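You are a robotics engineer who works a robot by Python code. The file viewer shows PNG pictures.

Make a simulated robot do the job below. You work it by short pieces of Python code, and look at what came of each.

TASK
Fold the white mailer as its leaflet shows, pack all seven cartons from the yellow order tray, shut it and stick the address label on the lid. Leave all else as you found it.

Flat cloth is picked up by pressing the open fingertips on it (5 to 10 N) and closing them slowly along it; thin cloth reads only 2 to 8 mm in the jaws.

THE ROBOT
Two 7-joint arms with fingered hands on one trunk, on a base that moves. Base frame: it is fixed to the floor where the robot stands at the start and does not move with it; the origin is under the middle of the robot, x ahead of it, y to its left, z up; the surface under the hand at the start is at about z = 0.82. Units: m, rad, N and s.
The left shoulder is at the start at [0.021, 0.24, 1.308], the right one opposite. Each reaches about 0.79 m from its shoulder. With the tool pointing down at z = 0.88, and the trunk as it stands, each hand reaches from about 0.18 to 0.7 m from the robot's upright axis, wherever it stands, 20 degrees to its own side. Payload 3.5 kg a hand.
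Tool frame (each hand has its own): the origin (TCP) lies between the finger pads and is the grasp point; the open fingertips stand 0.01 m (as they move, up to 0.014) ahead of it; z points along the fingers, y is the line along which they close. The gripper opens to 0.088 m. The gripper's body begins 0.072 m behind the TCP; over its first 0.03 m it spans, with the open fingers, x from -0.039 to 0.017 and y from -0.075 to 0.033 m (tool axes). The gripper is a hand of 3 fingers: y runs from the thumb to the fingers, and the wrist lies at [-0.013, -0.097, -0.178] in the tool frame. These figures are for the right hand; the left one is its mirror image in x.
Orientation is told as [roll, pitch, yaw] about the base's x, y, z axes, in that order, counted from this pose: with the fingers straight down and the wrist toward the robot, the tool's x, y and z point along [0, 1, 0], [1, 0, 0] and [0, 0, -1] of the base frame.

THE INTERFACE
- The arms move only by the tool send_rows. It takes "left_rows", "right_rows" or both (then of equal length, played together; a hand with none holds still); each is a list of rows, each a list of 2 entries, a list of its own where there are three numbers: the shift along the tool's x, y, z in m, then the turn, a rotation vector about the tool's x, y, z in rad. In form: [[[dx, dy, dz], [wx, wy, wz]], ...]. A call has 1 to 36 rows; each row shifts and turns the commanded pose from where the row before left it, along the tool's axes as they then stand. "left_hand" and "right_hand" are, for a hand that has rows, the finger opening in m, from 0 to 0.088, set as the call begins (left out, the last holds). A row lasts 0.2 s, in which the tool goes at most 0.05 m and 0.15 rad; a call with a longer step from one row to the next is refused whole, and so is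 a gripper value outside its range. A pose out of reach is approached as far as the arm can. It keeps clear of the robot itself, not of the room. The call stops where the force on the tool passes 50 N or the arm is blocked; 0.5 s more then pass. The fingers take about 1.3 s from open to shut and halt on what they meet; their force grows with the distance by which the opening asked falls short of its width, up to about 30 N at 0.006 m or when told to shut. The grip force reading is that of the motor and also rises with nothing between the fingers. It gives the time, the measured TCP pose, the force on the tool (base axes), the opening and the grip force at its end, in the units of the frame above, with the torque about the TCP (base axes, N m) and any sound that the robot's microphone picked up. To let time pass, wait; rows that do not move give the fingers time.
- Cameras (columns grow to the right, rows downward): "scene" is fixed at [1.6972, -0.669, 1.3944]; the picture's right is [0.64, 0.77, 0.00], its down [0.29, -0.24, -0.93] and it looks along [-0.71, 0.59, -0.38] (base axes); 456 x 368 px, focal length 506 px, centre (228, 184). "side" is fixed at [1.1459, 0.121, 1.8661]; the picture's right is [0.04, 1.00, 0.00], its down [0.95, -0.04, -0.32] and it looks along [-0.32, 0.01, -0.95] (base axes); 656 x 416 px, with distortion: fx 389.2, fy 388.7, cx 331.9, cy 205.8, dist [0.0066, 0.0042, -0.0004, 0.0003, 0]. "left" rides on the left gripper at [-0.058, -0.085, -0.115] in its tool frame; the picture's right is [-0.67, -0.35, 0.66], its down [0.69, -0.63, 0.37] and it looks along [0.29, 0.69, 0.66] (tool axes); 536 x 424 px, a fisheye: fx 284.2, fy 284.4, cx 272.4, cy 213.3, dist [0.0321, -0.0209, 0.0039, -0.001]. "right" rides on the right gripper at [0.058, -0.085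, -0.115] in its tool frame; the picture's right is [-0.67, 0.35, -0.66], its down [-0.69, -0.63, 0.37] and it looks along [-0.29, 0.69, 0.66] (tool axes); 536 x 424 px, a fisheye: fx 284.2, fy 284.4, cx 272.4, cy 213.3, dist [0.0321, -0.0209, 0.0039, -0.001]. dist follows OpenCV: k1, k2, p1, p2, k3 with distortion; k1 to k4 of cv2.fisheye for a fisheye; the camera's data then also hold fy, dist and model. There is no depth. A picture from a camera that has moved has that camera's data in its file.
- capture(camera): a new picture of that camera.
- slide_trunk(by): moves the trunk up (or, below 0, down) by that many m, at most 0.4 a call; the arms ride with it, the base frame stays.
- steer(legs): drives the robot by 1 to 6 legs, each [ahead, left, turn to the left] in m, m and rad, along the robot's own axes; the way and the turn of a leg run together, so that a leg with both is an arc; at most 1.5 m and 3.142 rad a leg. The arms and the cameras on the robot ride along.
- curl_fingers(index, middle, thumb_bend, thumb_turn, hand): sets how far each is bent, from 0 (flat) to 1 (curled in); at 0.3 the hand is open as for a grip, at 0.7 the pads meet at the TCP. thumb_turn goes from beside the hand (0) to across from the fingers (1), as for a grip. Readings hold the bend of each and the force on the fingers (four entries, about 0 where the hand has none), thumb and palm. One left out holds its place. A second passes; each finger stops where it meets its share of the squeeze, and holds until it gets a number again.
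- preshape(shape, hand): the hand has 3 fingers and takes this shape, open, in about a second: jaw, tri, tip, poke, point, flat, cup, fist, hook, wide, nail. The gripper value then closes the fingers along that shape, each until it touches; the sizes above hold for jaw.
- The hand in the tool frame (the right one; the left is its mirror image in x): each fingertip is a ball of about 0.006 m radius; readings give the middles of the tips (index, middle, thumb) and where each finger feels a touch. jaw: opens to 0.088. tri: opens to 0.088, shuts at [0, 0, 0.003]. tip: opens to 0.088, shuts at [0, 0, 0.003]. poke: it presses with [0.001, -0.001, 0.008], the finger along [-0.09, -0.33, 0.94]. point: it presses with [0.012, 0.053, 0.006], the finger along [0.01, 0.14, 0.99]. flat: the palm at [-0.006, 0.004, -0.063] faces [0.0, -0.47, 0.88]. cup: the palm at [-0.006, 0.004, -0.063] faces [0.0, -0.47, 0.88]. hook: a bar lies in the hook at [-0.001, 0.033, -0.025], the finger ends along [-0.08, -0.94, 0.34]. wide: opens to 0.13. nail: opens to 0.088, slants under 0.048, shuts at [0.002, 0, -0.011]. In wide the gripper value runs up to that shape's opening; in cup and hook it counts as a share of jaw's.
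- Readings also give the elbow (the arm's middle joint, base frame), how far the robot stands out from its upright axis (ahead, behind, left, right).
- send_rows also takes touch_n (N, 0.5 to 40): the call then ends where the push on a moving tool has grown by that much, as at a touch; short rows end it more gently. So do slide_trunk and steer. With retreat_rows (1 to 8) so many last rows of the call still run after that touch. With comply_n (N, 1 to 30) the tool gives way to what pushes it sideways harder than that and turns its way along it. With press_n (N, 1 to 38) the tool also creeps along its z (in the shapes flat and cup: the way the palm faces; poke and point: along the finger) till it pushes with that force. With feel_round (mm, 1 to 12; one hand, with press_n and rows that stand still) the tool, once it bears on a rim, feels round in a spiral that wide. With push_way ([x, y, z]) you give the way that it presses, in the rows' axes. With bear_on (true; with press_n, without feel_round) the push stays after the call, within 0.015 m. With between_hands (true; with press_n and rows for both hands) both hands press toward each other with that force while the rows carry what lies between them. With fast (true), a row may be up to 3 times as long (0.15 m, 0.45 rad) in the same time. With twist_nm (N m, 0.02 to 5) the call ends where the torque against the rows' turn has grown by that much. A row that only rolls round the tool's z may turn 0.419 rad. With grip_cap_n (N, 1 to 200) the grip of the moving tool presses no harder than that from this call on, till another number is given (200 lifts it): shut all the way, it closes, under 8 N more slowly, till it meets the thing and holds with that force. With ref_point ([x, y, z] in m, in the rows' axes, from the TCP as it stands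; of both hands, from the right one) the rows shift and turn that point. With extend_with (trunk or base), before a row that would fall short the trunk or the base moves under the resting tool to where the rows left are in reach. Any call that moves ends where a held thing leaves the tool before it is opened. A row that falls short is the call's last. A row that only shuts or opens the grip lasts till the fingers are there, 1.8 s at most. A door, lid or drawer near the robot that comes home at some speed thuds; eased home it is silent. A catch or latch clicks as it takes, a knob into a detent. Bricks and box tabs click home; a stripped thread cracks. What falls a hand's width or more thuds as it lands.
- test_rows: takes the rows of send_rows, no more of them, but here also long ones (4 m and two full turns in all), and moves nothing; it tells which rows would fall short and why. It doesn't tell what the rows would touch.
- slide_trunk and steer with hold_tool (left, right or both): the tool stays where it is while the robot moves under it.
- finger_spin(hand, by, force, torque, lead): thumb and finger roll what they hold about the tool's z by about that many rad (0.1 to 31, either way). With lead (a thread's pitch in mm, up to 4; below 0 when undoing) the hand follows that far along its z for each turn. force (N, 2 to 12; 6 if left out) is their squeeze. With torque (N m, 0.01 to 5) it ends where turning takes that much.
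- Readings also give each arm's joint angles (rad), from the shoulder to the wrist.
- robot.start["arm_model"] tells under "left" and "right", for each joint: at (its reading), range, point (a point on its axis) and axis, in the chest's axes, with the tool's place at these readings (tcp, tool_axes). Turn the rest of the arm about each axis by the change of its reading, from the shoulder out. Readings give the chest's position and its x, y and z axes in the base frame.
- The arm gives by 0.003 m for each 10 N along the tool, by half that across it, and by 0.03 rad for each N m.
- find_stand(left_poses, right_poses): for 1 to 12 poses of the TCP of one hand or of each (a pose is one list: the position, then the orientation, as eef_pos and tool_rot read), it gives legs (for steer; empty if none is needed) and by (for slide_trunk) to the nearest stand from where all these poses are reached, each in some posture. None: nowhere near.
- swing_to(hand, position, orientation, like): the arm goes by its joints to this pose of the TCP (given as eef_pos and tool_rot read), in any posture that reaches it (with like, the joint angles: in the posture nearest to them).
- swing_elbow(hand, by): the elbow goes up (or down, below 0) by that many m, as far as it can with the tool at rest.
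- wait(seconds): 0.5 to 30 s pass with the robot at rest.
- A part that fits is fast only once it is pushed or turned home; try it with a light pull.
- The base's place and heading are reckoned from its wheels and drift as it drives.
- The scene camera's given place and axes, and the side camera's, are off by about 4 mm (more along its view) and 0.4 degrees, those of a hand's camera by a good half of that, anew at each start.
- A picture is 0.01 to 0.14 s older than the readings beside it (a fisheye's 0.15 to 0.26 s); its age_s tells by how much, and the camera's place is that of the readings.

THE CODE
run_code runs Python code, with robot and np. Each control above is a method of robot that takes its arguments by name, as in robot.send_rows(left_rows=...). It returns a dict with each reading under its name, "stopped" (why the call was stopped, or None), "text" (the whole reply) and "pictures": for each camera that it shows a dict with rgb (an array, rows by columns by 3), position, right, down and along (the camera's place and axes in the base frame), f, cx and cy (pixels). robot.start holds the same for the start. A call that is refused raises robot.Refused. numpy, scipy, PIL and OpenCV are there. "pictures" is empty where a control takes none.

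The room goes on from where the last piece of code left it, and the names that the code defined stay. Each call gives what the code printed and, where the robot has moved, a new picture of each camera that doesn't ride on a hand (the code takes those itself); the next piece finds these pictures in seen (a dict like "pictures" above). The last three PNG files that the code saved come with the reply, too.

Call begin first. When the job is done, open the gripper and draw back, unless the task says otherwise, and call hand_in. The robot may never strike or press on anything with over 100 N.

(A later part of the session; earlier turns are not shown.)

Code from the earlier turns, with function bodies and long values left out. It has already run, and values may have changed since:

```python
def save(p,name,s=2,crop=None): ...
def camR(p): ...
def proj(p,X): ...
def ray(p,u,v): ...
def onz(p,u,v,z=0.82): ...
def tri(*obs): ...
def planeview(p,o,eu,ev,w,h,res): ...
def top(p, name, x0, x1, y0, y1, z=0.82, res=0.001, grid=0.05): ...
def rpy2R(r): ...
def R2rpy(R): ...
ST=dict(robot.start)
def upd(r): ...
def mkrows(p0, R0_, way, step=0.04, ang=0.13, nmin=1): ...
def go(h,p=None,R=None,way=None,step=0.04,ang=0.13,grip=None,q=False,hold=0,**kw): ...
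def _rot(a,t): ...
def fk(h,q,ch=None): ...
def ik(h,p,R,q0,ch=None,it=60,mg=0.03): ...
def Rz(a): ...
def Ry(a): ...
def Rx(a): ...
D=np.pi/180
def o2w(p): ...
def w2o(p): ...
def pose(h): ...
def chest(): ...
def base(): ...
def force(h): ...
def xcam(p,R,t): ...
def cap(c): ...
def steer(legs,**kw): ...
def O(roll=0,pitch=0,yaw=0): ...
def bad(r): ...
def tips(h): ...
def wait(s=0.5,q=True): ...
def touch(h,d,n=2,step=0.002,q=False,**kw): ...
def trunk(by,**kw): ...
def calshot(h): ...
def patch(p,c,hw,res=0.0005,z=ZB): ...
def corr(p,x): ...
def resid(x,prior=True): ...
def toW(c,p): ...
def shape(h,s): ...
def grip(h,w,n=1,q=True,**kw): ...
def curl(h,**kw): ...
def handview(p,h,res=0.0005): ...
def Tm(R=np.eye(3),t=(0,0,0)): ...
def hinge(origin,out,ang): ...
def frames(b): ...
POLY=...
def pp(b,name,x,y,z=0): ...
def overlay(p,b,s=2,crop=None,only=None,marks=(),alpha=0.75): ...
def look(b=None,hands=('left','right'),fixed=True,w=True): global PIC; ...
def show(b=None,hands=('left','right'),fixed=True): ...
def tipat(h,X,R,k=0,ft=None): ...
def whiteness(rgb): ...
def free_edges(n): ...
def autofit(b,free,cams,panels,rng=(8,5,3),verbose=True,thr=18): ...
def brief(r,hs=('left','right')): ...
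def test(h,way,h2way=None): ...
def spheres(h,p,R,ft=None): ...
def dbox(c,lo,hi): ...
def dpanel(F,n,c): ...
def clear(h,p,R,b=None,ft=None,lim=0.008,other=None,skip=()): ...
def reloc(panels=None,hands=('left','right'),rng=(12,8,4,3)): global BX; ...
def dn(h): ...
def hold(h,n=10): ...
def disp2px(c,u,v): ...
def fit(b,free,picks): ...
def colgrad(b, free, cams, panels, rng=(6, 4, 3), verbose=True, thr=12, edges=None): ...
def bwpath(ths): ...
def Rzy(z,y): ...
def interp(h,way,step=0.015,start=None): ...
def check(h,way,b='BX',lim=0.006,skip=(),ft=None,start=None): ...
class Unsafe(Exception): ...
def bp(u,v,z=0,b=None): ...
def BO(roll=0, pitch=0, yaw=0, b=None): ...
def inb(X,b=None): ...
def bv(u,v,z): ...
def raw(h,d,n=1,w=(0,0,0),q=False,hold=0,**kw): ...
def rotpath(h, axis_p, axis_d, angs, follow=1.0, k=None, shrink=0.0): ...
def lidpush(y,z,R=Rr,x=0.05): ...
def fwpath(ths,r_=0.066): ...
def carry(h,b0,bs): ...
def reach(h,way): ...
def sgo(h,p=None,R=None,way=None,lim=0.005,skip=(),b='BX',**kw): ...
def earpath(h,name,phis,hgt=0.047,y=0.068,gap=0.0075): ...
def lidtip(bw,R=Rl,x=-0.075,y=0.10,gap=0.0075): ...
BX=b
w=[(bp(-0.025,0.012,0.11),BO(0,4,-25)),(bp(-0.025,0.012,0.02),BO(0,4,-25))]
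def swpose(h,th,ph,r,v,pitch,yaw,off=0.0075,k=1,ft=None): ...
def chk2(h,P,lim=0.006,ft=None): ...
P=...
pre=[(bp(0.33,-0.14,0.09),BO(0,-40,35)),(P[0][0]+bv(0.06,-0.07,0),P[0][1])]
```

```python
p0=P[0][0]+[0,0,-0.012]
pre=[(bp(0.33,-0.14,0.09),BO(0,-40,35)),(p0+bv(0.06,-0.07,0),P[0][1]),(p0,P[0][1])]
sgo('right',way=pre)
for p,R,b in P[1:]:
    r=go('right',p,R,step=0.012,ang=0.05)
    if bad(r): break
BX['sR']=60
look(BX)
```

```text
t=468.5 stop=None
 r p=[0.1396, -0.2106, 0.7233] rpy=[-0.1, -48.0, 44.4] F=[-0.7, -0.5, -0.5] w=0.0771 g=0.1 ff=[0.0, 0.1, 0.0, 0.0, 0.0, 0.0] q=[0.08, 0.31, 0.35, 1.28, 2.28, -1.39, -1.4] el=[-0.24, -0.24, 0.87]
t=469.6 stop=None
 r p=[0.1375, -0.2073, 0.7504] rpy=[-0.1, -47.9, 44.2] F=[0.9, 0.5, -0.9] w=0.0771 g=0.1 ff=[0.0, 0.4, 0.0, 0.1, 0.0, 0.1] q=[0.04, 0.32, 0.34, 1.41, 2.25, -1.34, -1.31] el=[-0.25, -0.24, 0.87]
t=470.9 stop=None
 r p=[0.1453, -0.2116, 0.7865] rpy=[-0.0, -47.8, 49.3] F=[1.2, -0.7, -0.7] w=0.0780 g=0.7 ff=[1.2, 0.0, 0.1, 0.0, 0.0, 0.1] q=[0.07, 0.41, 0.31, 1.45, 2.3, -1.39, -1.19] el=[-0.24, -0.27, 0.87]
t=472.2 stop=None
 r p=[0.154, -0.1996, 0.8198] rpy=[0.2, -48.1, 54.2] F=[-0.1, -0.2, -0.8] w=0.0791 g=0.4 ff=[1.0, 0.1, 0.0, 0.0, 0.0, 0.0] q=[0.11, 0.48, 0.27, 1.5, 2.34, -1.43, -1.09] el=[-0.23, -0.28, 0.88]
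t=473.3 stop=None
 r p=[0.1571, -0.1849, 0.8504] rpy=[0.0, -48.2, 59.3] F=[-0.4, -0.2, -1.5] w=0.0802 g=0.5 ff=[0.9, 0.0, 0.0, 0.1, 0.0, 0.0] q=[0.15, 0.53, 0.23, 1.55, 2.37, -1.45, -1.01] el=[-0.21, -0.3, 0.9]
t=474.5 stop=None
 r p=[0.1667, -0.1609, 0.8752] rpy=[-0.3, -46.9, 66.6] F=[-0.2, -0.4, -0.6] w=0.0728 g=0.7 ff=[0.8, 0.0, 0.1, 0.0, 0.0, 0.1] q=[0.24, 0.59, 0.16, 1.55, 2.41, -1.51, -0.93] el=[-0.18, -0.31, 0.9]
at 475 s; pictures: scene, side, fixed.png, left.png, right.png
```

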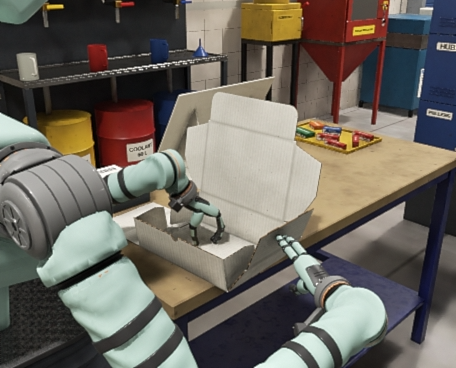

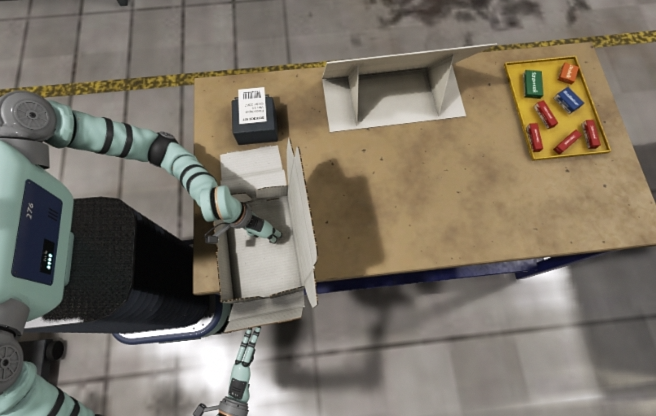

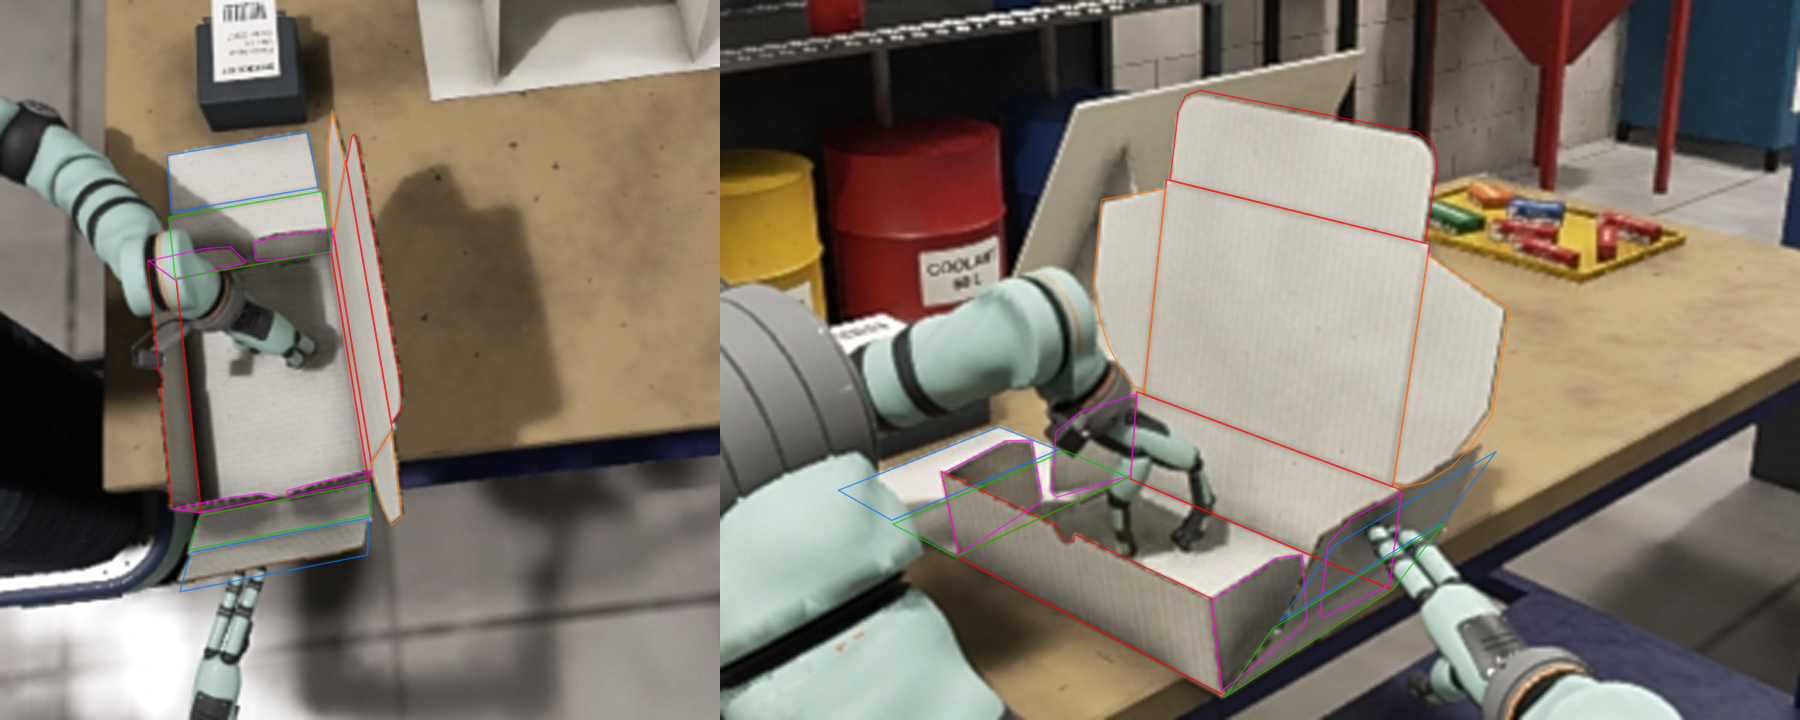

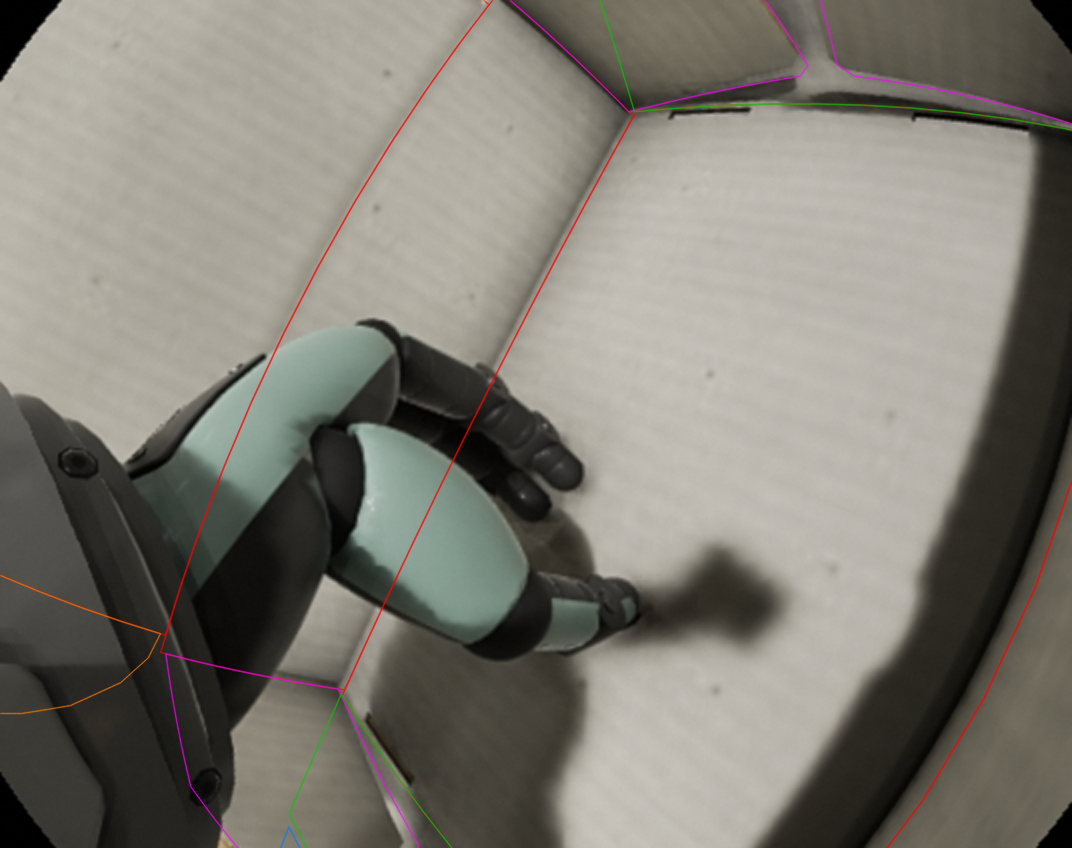

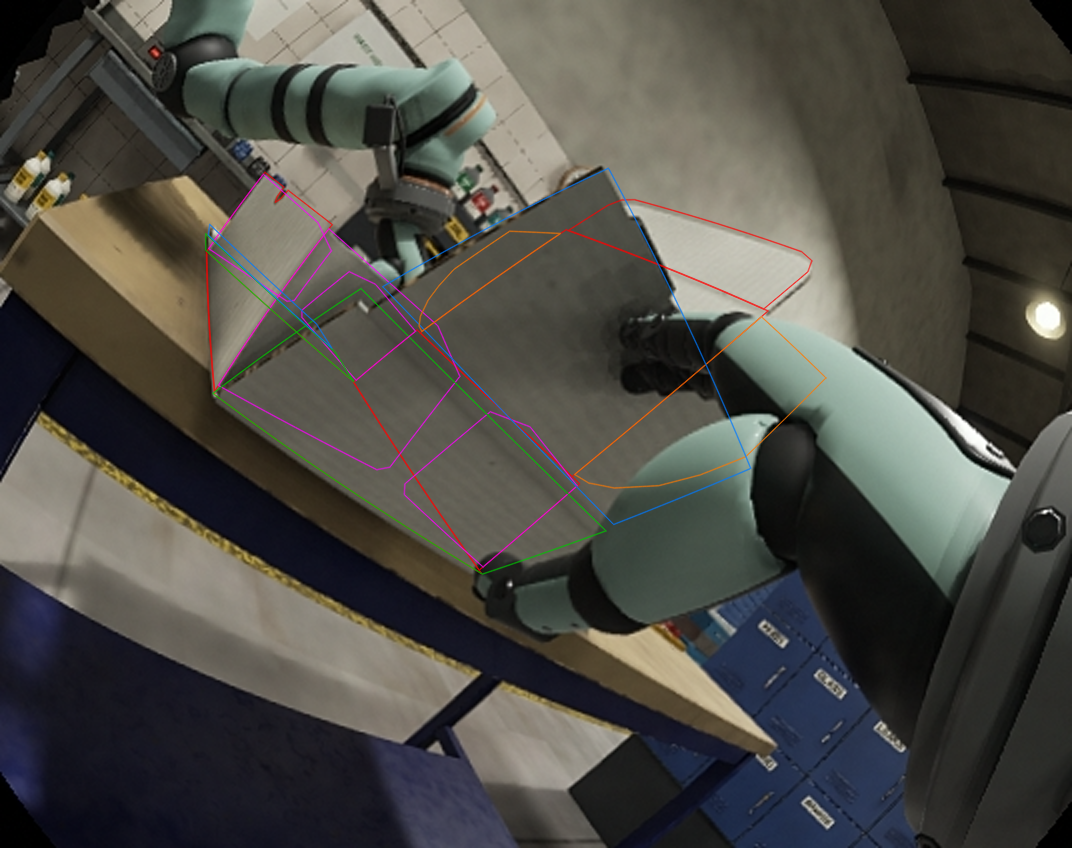

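```python
P=[swpose('right',th,0,0.052,v,pi,ya,0.0075) for th,v,pi,ya in [(75,-0.01,-46,70),(88,-0.005,-45,75)]]
P+=[swpose('right',88,ph,0.055,0,pi,ya) for ph,pi,ya in [(15,-43,78),(30,-42,80)]]
for p,R,b in P:
    r=go('right',p,R,step=0.008,ang=0.05)
    if bad(r): break
BX['sR']=88; BX['iR']=30
look(BX)
```

```text
t=476.6 stop=None
 r p=[0.1765, -0.1322, 0.8922] rpy=[0.3, -46.4, 74.3] F=[-0.0, -1.3, -0.3] w=0.0805 g=0.4 ff=[0.0, 1.0, 0.1, 0.0, 0.0, 0.0] q=[0.35, 0.62, 0.07, 1.5, 2.47, -1.59, -0.87] el=[-0.15, -0.31, 0.92]
t=477.9 stop=None
 r p=[0.1794, -0.1053, 0.9005] rpy=[-0.4, -44.6, 79.2] F=[0.3, -0.8, 0.1] w=0.0808 g=0.2 ff=[0.0, 0.8, 0.0, 0.0, 0.0, 0.0] q=[0.42, 0.62, 0.0, 1.51, 2.45, -1.6, -0.84] el=[-0.13, -0.3, 0.92]
t=478.8 stop=None
 r p=[0.1863, -0.0919, 0.9051] rpy=[0.1, -43.1, 82.4] F=[-0.0, -1.2, -0.5] w=0.0811 g=0.9 ff=[0.0, 0.9, 0.0, 0.1, 0.0, 0.0] q=[0.49, 0.62, -0.05, 1.47, 2.47, -1.64, -0.82] el=[-0.11, -0.3, 0.93]
t=479.7 stop=None
 r p=[0.1889, -0.079, 0.9036] rpy=[-0.1, -42.2, 84.4] F=[1.8, -0.7, 0.5] w=0.0825 g=0.8 ff=[0.0, 1.9, 0.0, 0.1, 0.0, 0.1] q=[0.52, 0.61, -0.08, 1.46, 2.45, -1.65, -0.81] el=[-0.1, -0.29, 0.93]
at 480 s; pictures: scene, side, fixed.png, left.png, right.png
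```

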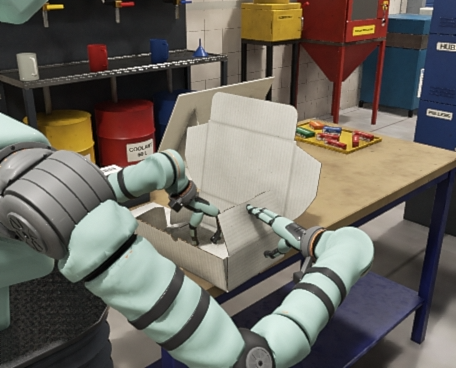

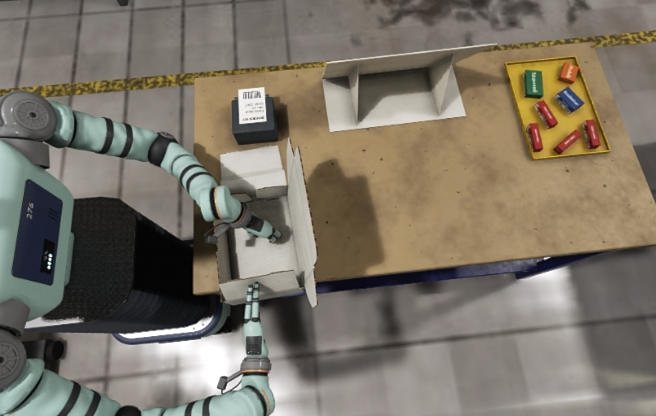

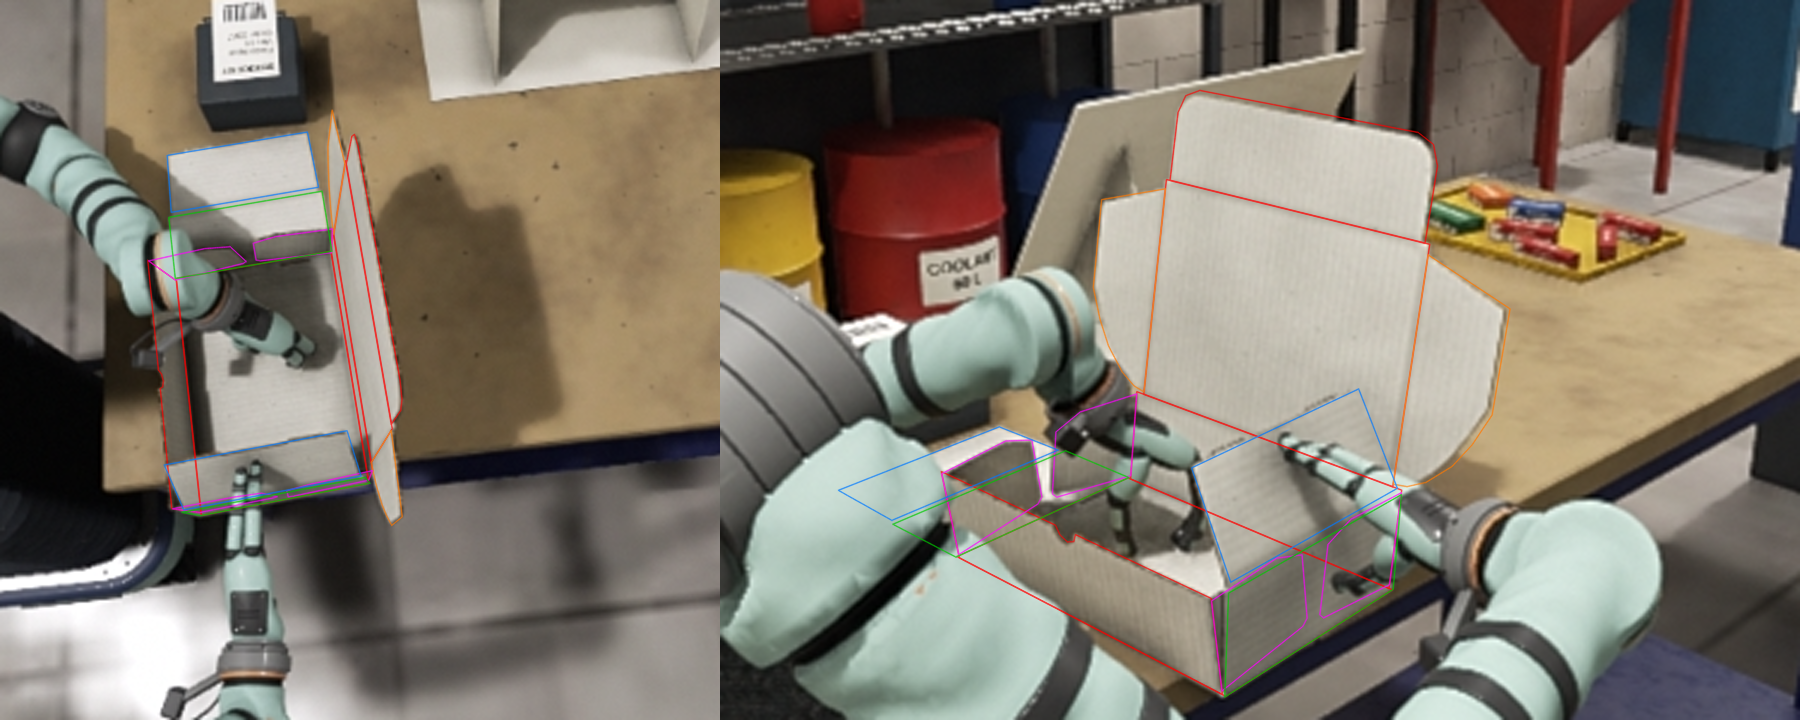

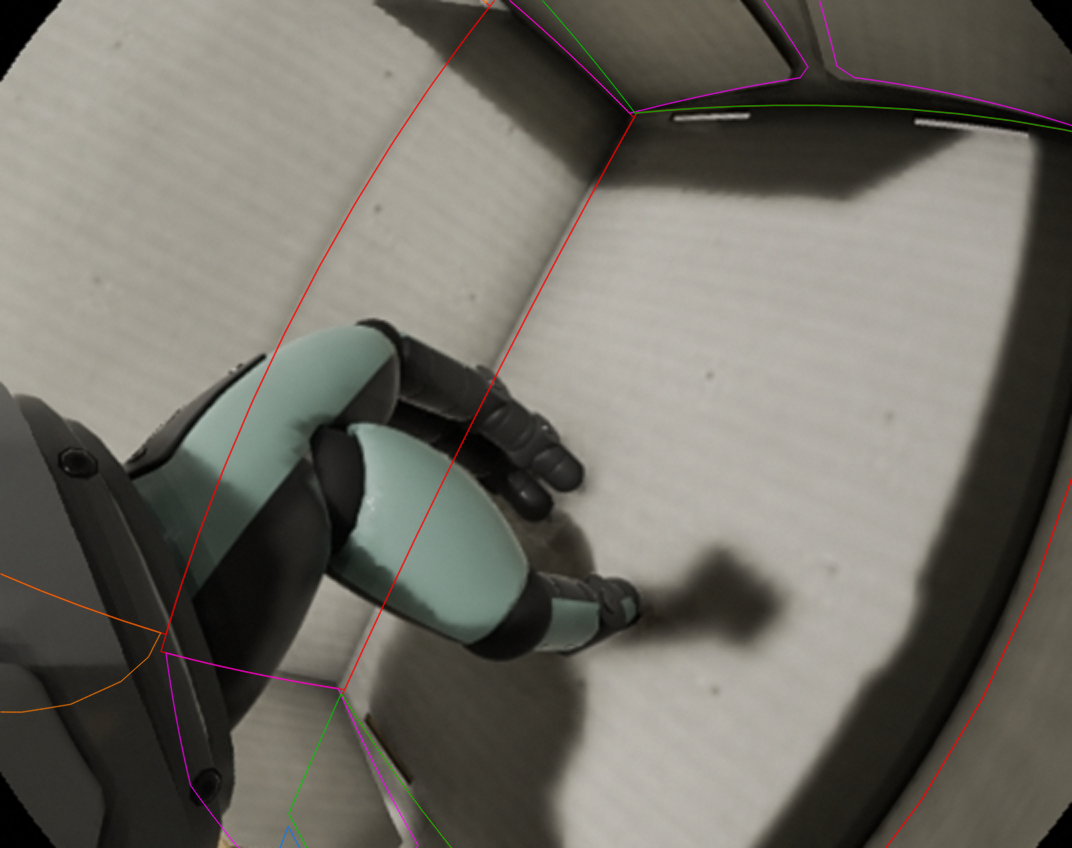

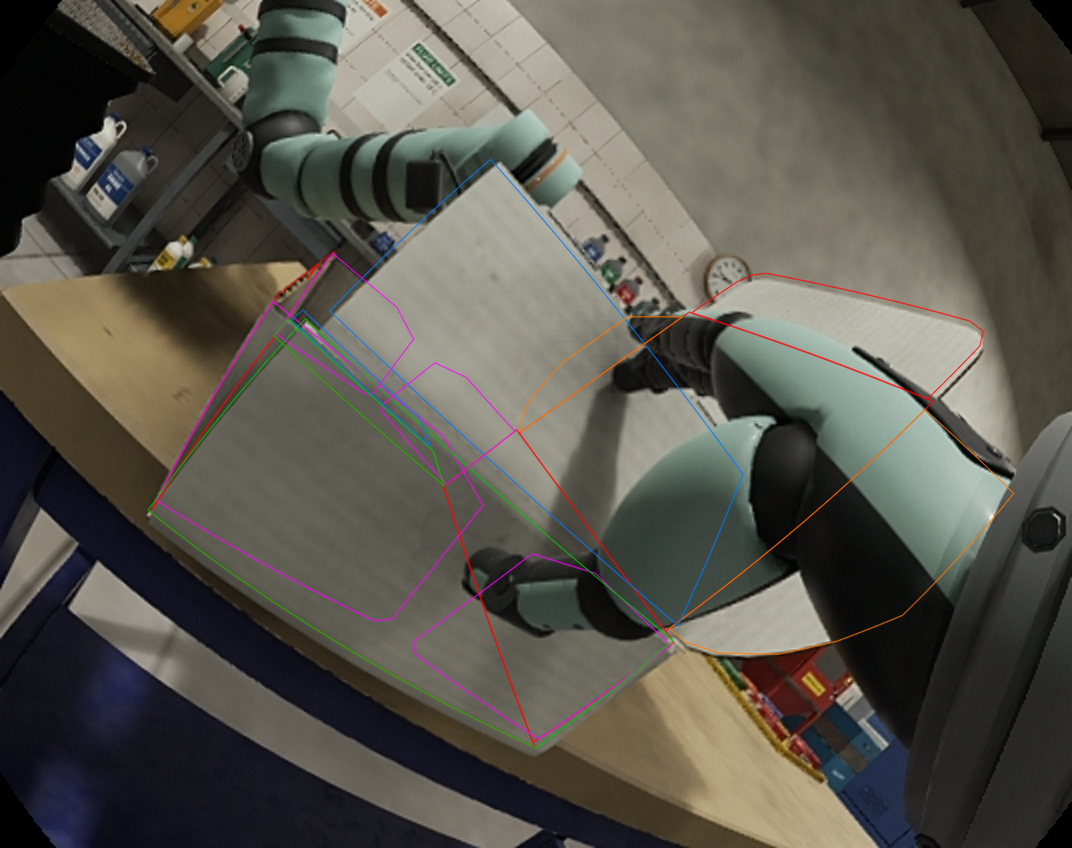

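```python
P=[swpose('right',88,ph,0.056,0.003,pi,ya) for ph,pi,ya in [(45,-41,82),(60,-39,84),(72,-37,86),(82,-35,88)]]
chk2('right',P)
for p,R,b in P:
    r=go('right',p,R,step=0.006,ang=0.05)
    if bad(r): break
BX['sR']=88; BX['iR']=82
look(BX)
```

```text
88 45 {'midT/iR': 0} mid [0.106, 0.003, 0.132] thumb [0.165, -0.015, 0.068]
88 60 {'midT/iR': 0} mid [0.094, 0.003, 0.122] thumb [0.157, -0.013, 0.06]
88 72 {'midT/iR': 0, 'thmT/sR': 5} mid [0.087, 0.003, 0.112] thumb [0.152, -0.011, 0.052]
88 82 {'midT/iR': 0, 'thmT/sR': 3} mid [0.083, 0.003, 0.102] thumb [0.15, -0.009, 0.045]
t=481.3 stop=None
 r p=[0.1928, -0.062, 0.8977] rpy=[0.5, -41.1, 85.6] F=[1.3, -0.8, 2.4] w=0.0832 g=0.8 ff=[0.2, 2.5, 0.0, 0.1, 0.1, 0.0] q=[0.56, 0.59, -0.12, 1.42, 2.44, -1.66, -0.81] el=[-0.09, -0.29, 0.94]
t=482.2 stop=None
 r p=[0.1955, -0.0563, 0.8922] rpy=[-0.3, -39.1, 88.9] F=[-0.4, -1.2, 1.9] w=0.0838 g=1.4 ff=[0.0, 2.6, 0.0, 0.0, 0.0, 0.0] q=[0.6, 0.58, -0.16, 1.38, 2.43, -1.69, -0.82] el=[-0.08, -0.28, 0.94]
t=483.4 stop=None
 r p=[0.196, -0.0493, 0.8817] rpy=[-0.3, -37.0, 90.3] F=[-0.5, 0.2, 2.4] w=0.0965 g=1.5 ff=[0.0, 2.5, 0.1, 0.0, 0.0, 0.0] q=[0.62, 0.57, -0.19, 1.35, 2.41, -1.71, -0.82] el=[-0.08, -0.28, 0.94]
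t=484.3 stop=None
 r p=[0.1993, -0.0468, 0.8753] rpy=[0.1, -34.9, 92.3] F=[-0.8, -0.6, 1.9] w=0.0969 g=1.0 ff=[0.0, 2.1, 0.1, 0.0, 0.1, 0.0] q=[0.66, 0.57, -0.22, 1.31, 2.41, -1.75, -0.83] el=[-0.07, -0.27, 0.95]
at 485 s; pictures: scene, side, fixed.png, left.png, right.png
```

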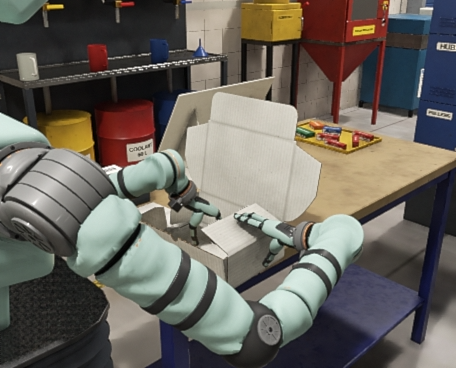

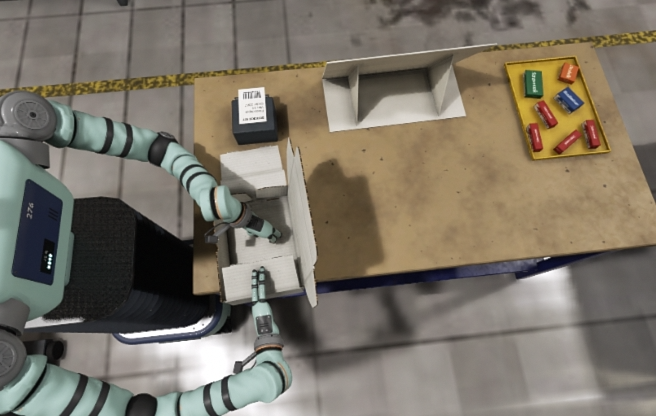

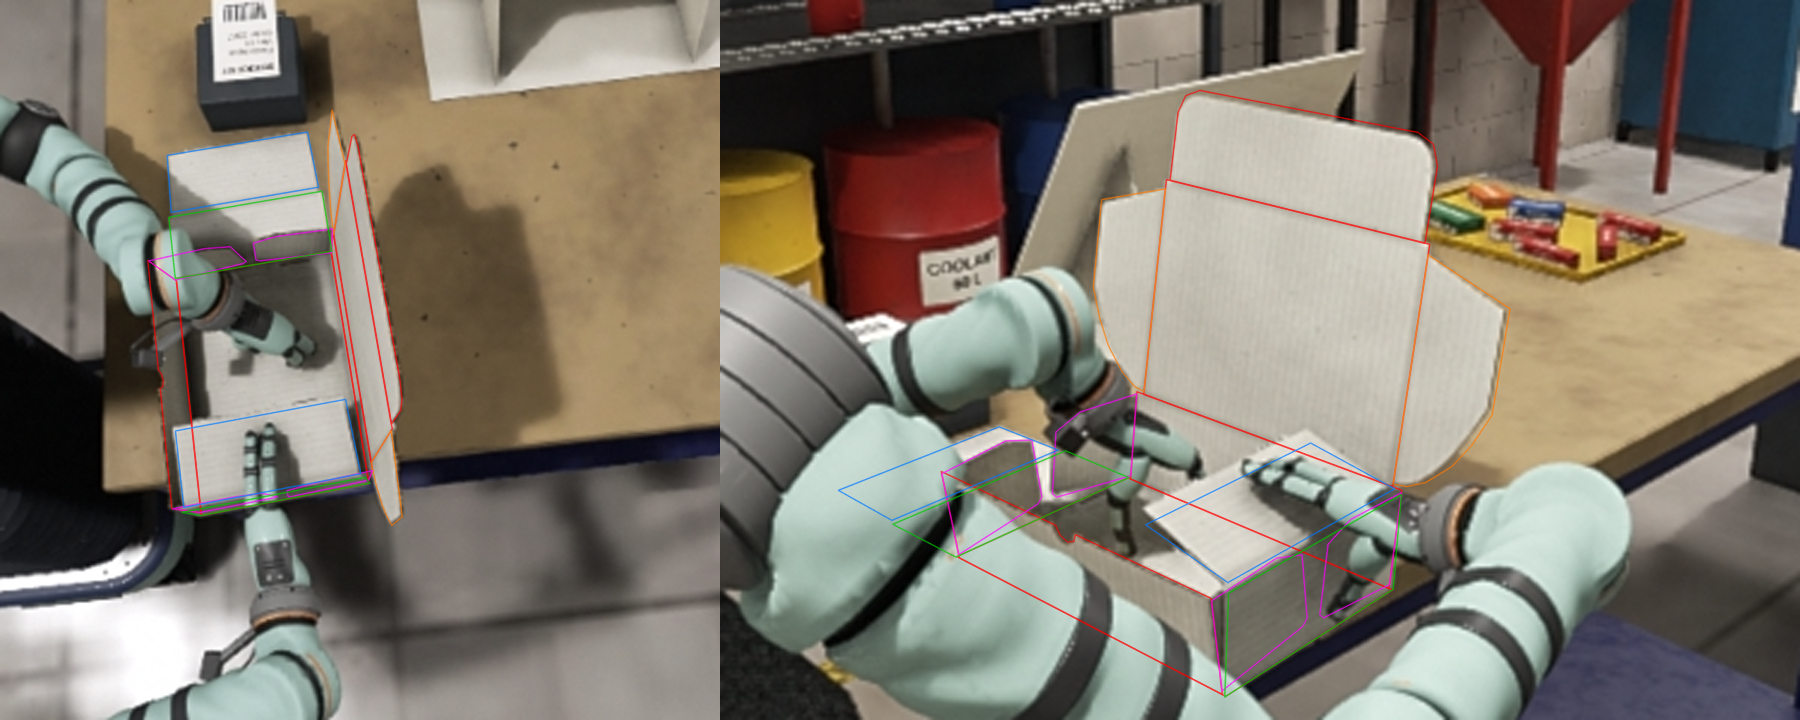

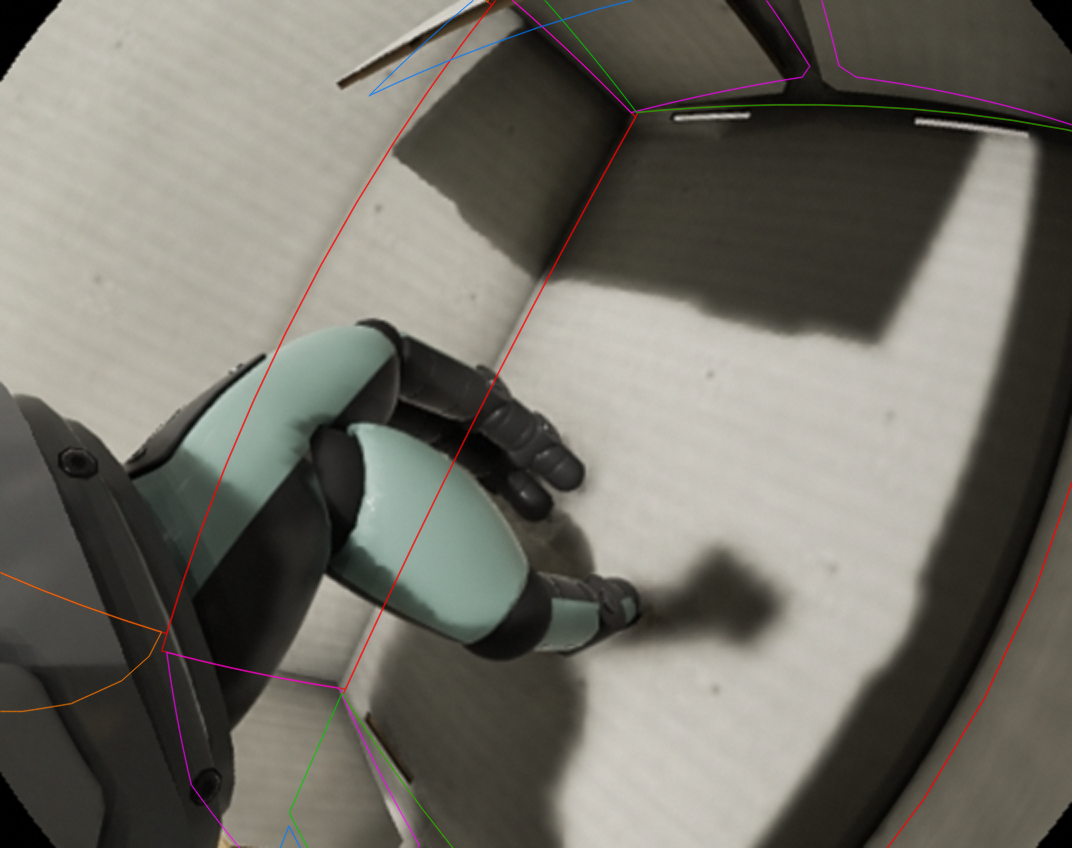

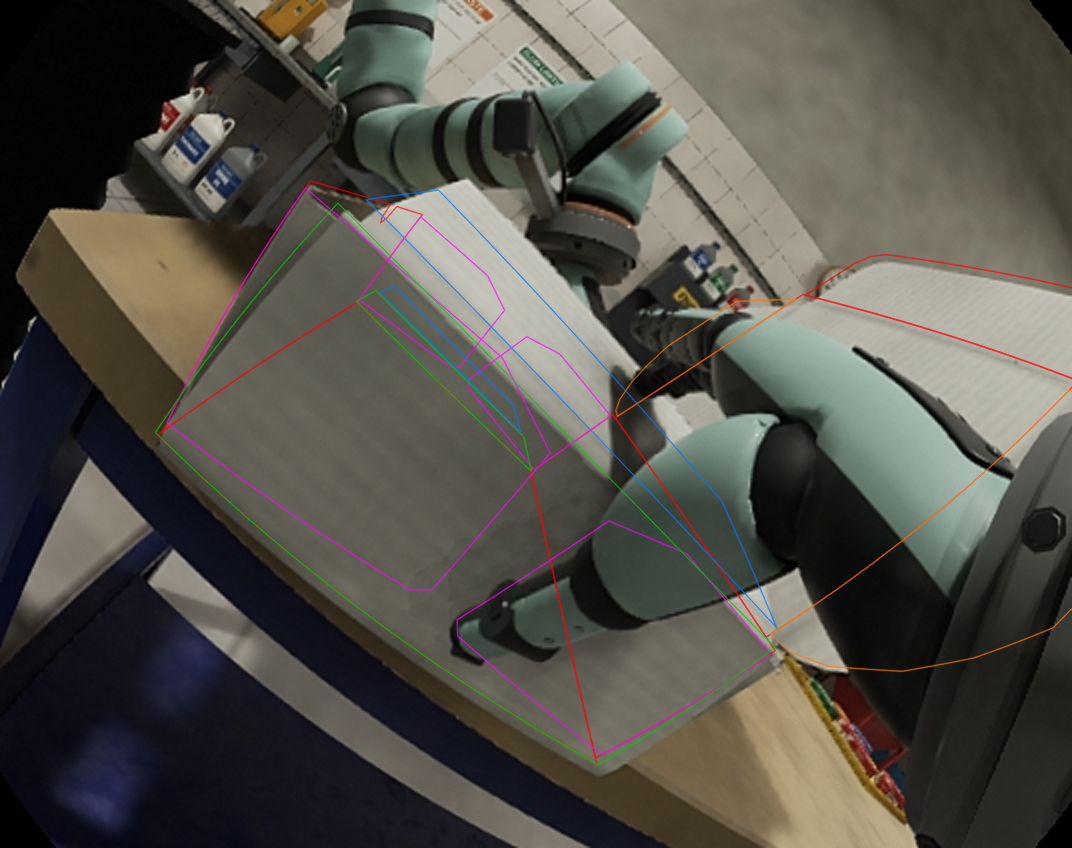

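```python
b=colgrad(dict(BX,iR=74,sR=90,eFR=94,eBR=94),['sR','iR'],['side','scene'],['sR','iR'],rng=(5,3))
print([np.round(inb(t),4) for t in tips('right')])
def thumbpose(h,u,v,z,pitch,yaw=90):
    s=1 if h=='right' else -1; R=BO(0,pitch,s*yaw); return tipat(h,bp(s*u,v,z),R,2),R
def st(h): print('  tips',[np.round(inb(t),4).tolist() for t in tips(h)],'bend',ST[h+'_bend'],'ff',ST[h+'_finger forces'],'F',np.round(Rz(-BX['yaw']*D)@force(h),1))
go('right',*thumbpose('right',0.1485,-0.007,0.045,-26),step=0.005,ang=0.04); st('right')
r=curl('right',index=0.18,middle=0.2); wait(0.8); st('right')
BX['iR']=98; BX['sR']=90
look(BX)
```

```text
{'sR': 92.0, 'iR': 69.2} n [45, 49] med 0.44
[array([ 0.0869, -0.006 ,  0.1182]), array([0.0812, 0.0107, 0.1081]), array([ 0.1621, -0.0024,  0.0345])]
t=486.2 stop=None
 r p=[0.1914, -0.0309, 0.8813] rpy=[0.2, -26.2, 93.9] F=[0.4, 0.7, 1.5] w=0.0978 g=1.4 ff=[0.0, 1.6, 0.0, 0.0, 0.2, 0.1] q=[0.69, 0.58, -0.28, 1.43, 2.28, -1.74, -0.69] el=[-0.05, -0.27, 0.95]
  tips [[0.0615, -0.0139, 0.1156], [0.0562, 0.0011, 0.1063], [0.1484, -0.0086, 0.0441]] bend [0.0, 0.07, 0.33, 1.0] ff [0.0, 1.6, 0.0, 0.0, 0.2, 0.1] F [-0.7  0.5  1.5]
  tips [[0.068, -0.0172, 0.0972], [0.0634, -0.0014, 0.0923], [0.1516, -0.0093, 0.042]] bend [0.14, 0.16, 0.33, 1.0] ff [0.7, 3.0, 0.0, 0.0, 1.8, 0.1] F [-0.6  0.3  1.3]
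at 489 s; pictures: scene, side, fixed.png, left.png, right.png
```

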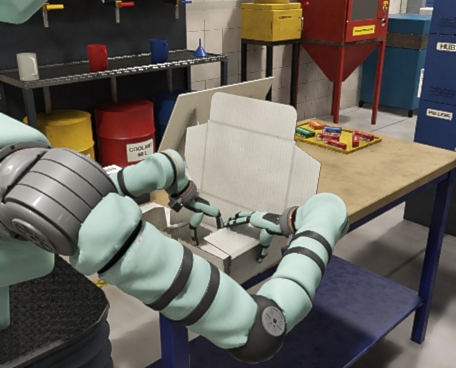

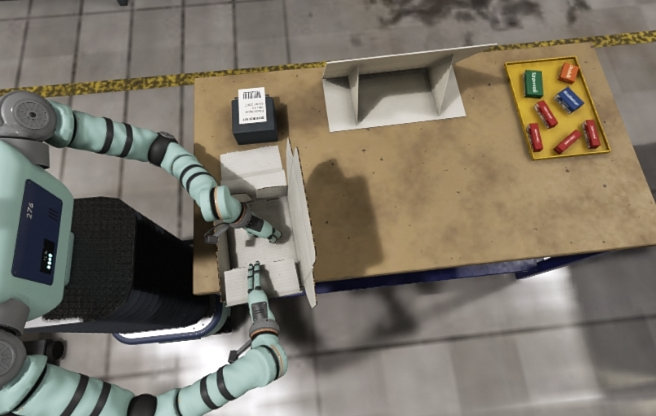

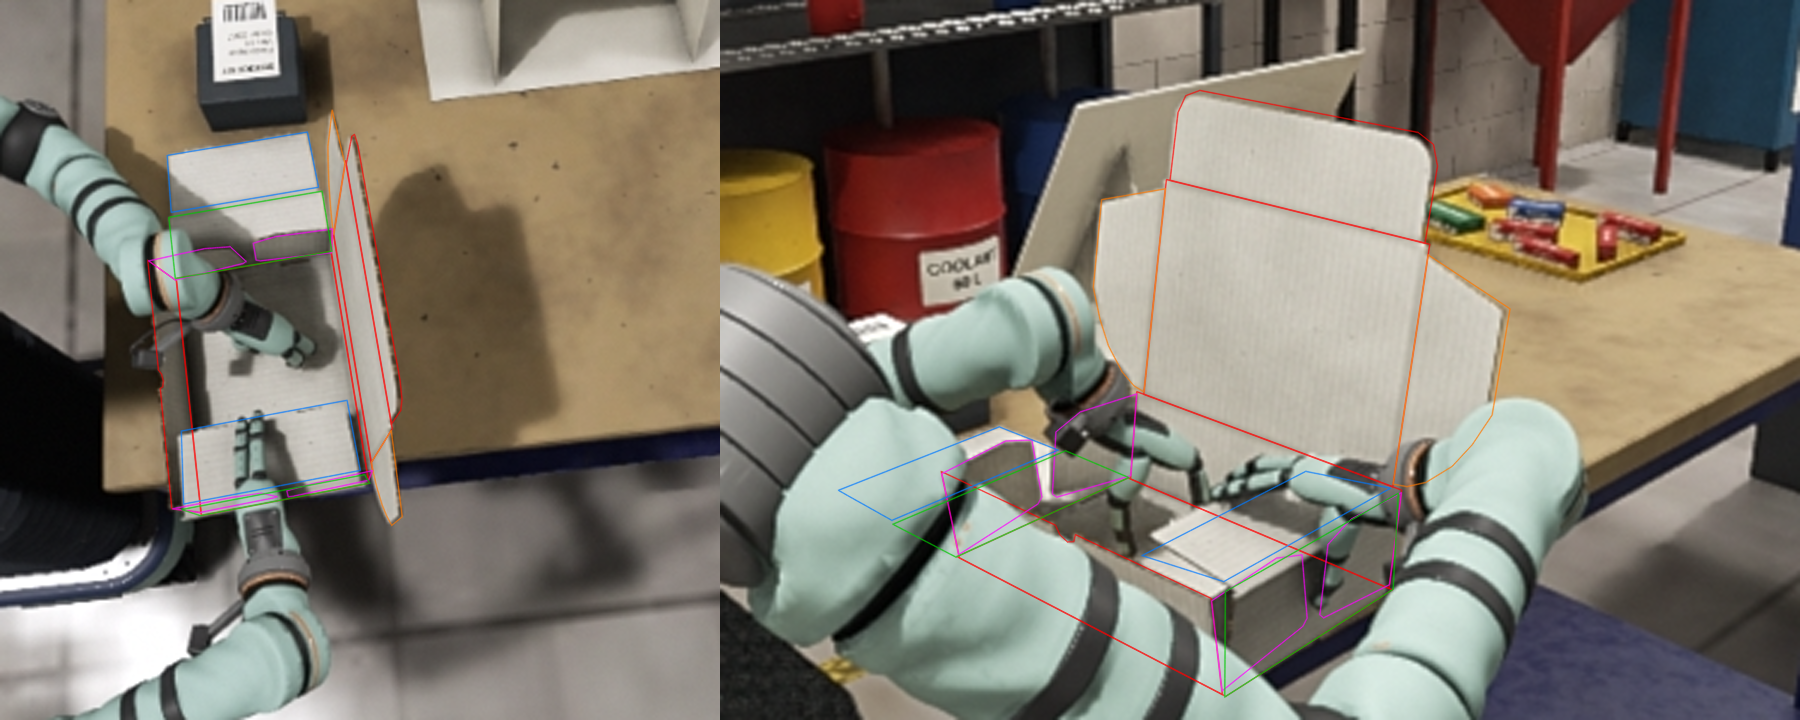

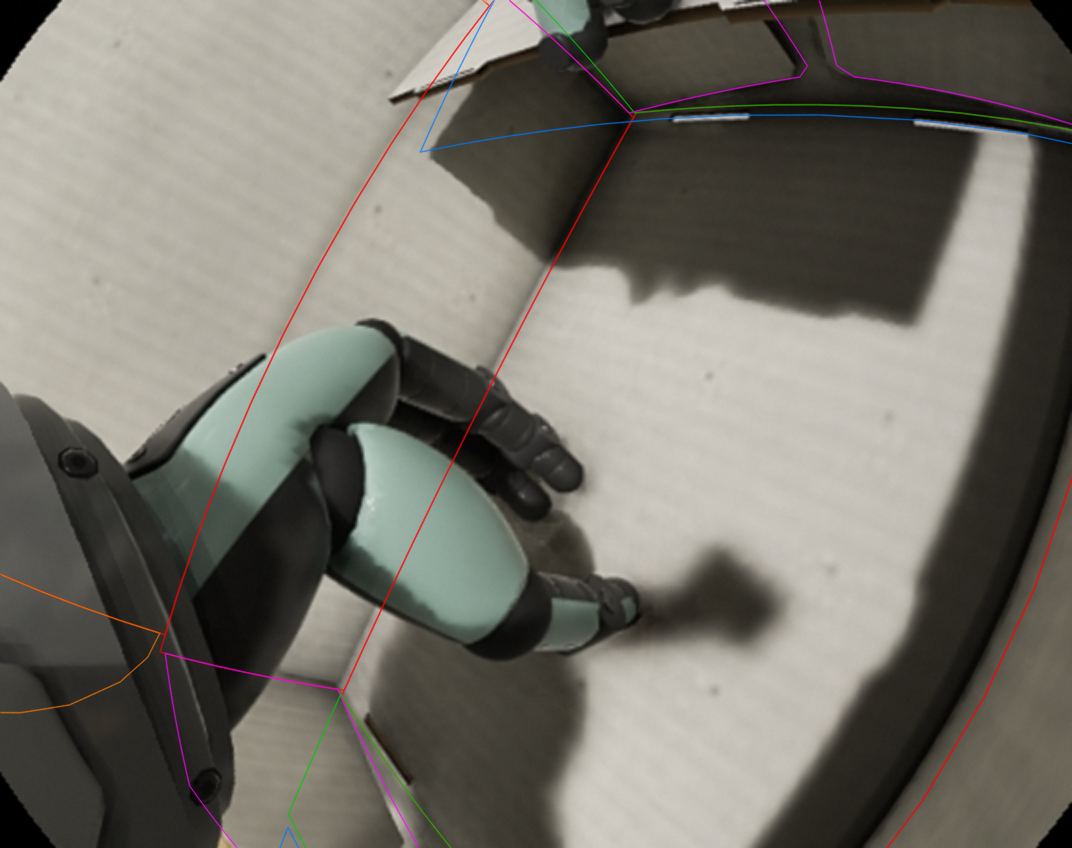

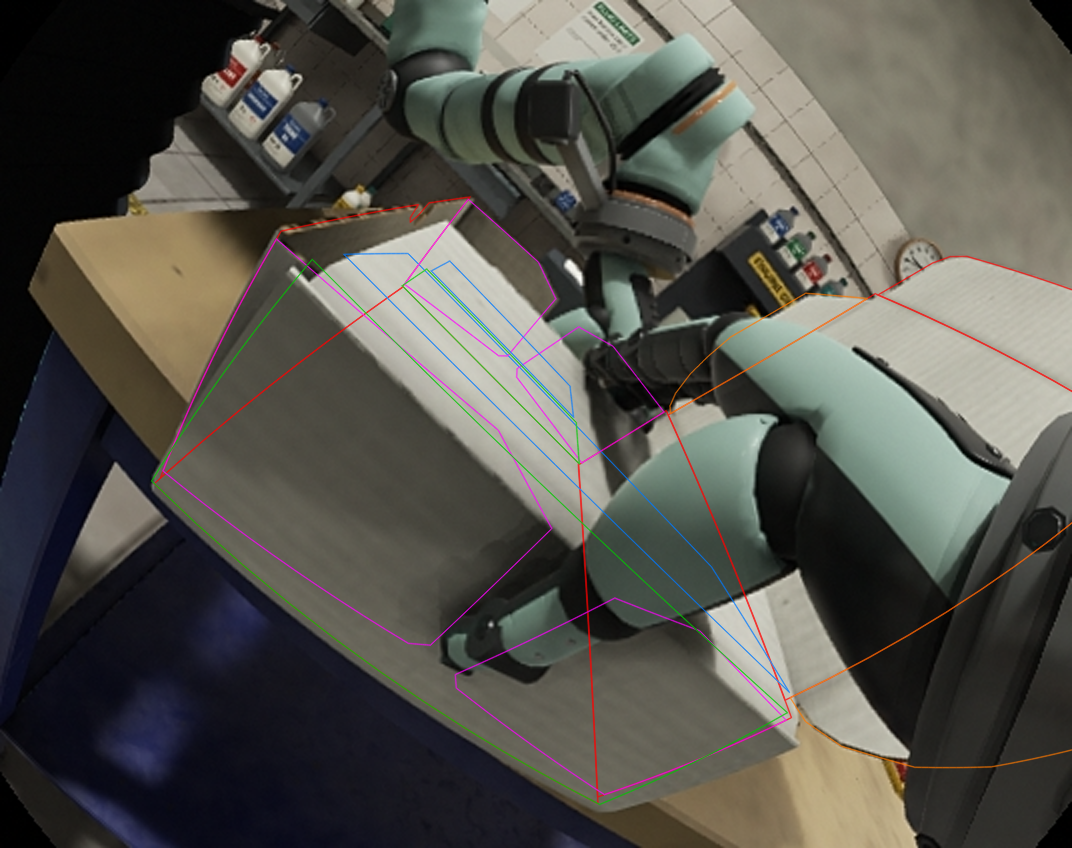

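```python
print(ST['right_fingertips'],ST['right_bend'],ST['right_touch'])
b=colgrad(dict(BX,iR=90,sR=85),['sR','iR'],['side','scene','right','left'],['sR','iR'],rng=(6,4,3))
BX.update(sR=b['sR'],iR=b['iR'])
print(wait(0.5)['text'])
print(inb(pp(BX,'iR',0,0)),inb(pp(BX,'iR',0,0.0765)))
show(BX)
```

```text
[[0.0067, 0.0671, -0.0075], [-0.0091, 0.0691, -0.0011], [-0.0018, -0.0322, 0.0052]] [0.14, 0.16, 0.33, 1.0] [[0.0076, 0.0653, -0.0017], [-0.0089, 0.0638, -0.0015], [-0.0018, -0.0271, 0.0067]]
{'sR': 85.0, 'iR': 89.3} n [45, 45, 33, 21] med 0.5
time_s: 489.3
left_eef_pos: [0.92, -0.0795, 0.8331]
left_tool_rot: [-0.004, 0.061, 1.217]
left_ft_force: [0.6, 0.3, 15.0]
left_mean force: [1.36, 0.4, 16.25]
left_still pressing with: 16
left_torque: [0.29, -0.18, -0.02]
left_gripper_width: 0.0302
left_grasp_force: 0.1
left_shape: jaw
left_bend: [0.57, 0.57, 0.58, 1.0]
left_finger forces: [12.2, 3.1, 0.0, 0.0, 0.0, 0.0]
left_fingertips: [[-0.005, 0.0209, 0.0027], [0.0089, 0.0209, 0.0032], [-0.0003, -0.0219, 0.0025]]
left_touch: [[-0.0082, 0.0225, 0.0085], [0.0076, 0.02, 0.009], -]
left_joint angles: [0.733, 0.25, -0.606, 1.731, 0.859, -1.812, 1.098]
left_elbow: [0.669, -0.329, 0.9194]
right_eef_pos: [1.0692, -0.0924, 0.8811]
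right_tool_rot: [0.005, -0.458, -3.067]
right_ft_force: [-0.3, -0.1, 0.4]
right_mean force: [-0.25, 0.45, 1.24]
right_torque: [0.01, 0.01, 0.06]
right_gripper_width: 0.0848
right_grasp_force: 2.1
right_shape: fingers
right_bend: [0.14, 0.16, 0.33, 1.0]
right_finger forces: [0.7, 2.8, 0.1, 0.1, 1.9, 0.0]
right_fingertips: [[0.0067, 0.0671, -0.0075], [-0.0091, 0.0691, -0.0011], [-0.0018, -0.0322, 0.0052]]
right_touch: [[0.0071, 0.0644, -0.0019], [-0.009, 0.0648, -0.0021], [-0.0017, -0.0269, 0.0054]]
right_joint angles: [0.693, 0.583, -0.276, 1.424, 2.281, -1.737, -0.691]
right_elbow: [1.3102, -0.3392, 0.952]
trunk travel left (down, up): [-0.231, 0.223]
robot x, y, heading: [0.9401, -0.5872, 1.565]
stands out: [0.578, 0.254, 0.335, 0.448]
chest position: [0.9394, -0.5721, 1.1549]
chest axes: [[0.0026, 0.991, -0.1336], [-1.0, 0.0027, 0.0009], [0.0012, 0.1335, 0.991]]
[ 0.141  -0.      0.0848] [ 0.0649 -0.      0.0923]
at 489 s; pictures: scene, side, fixed.png, left.png, right.png
```

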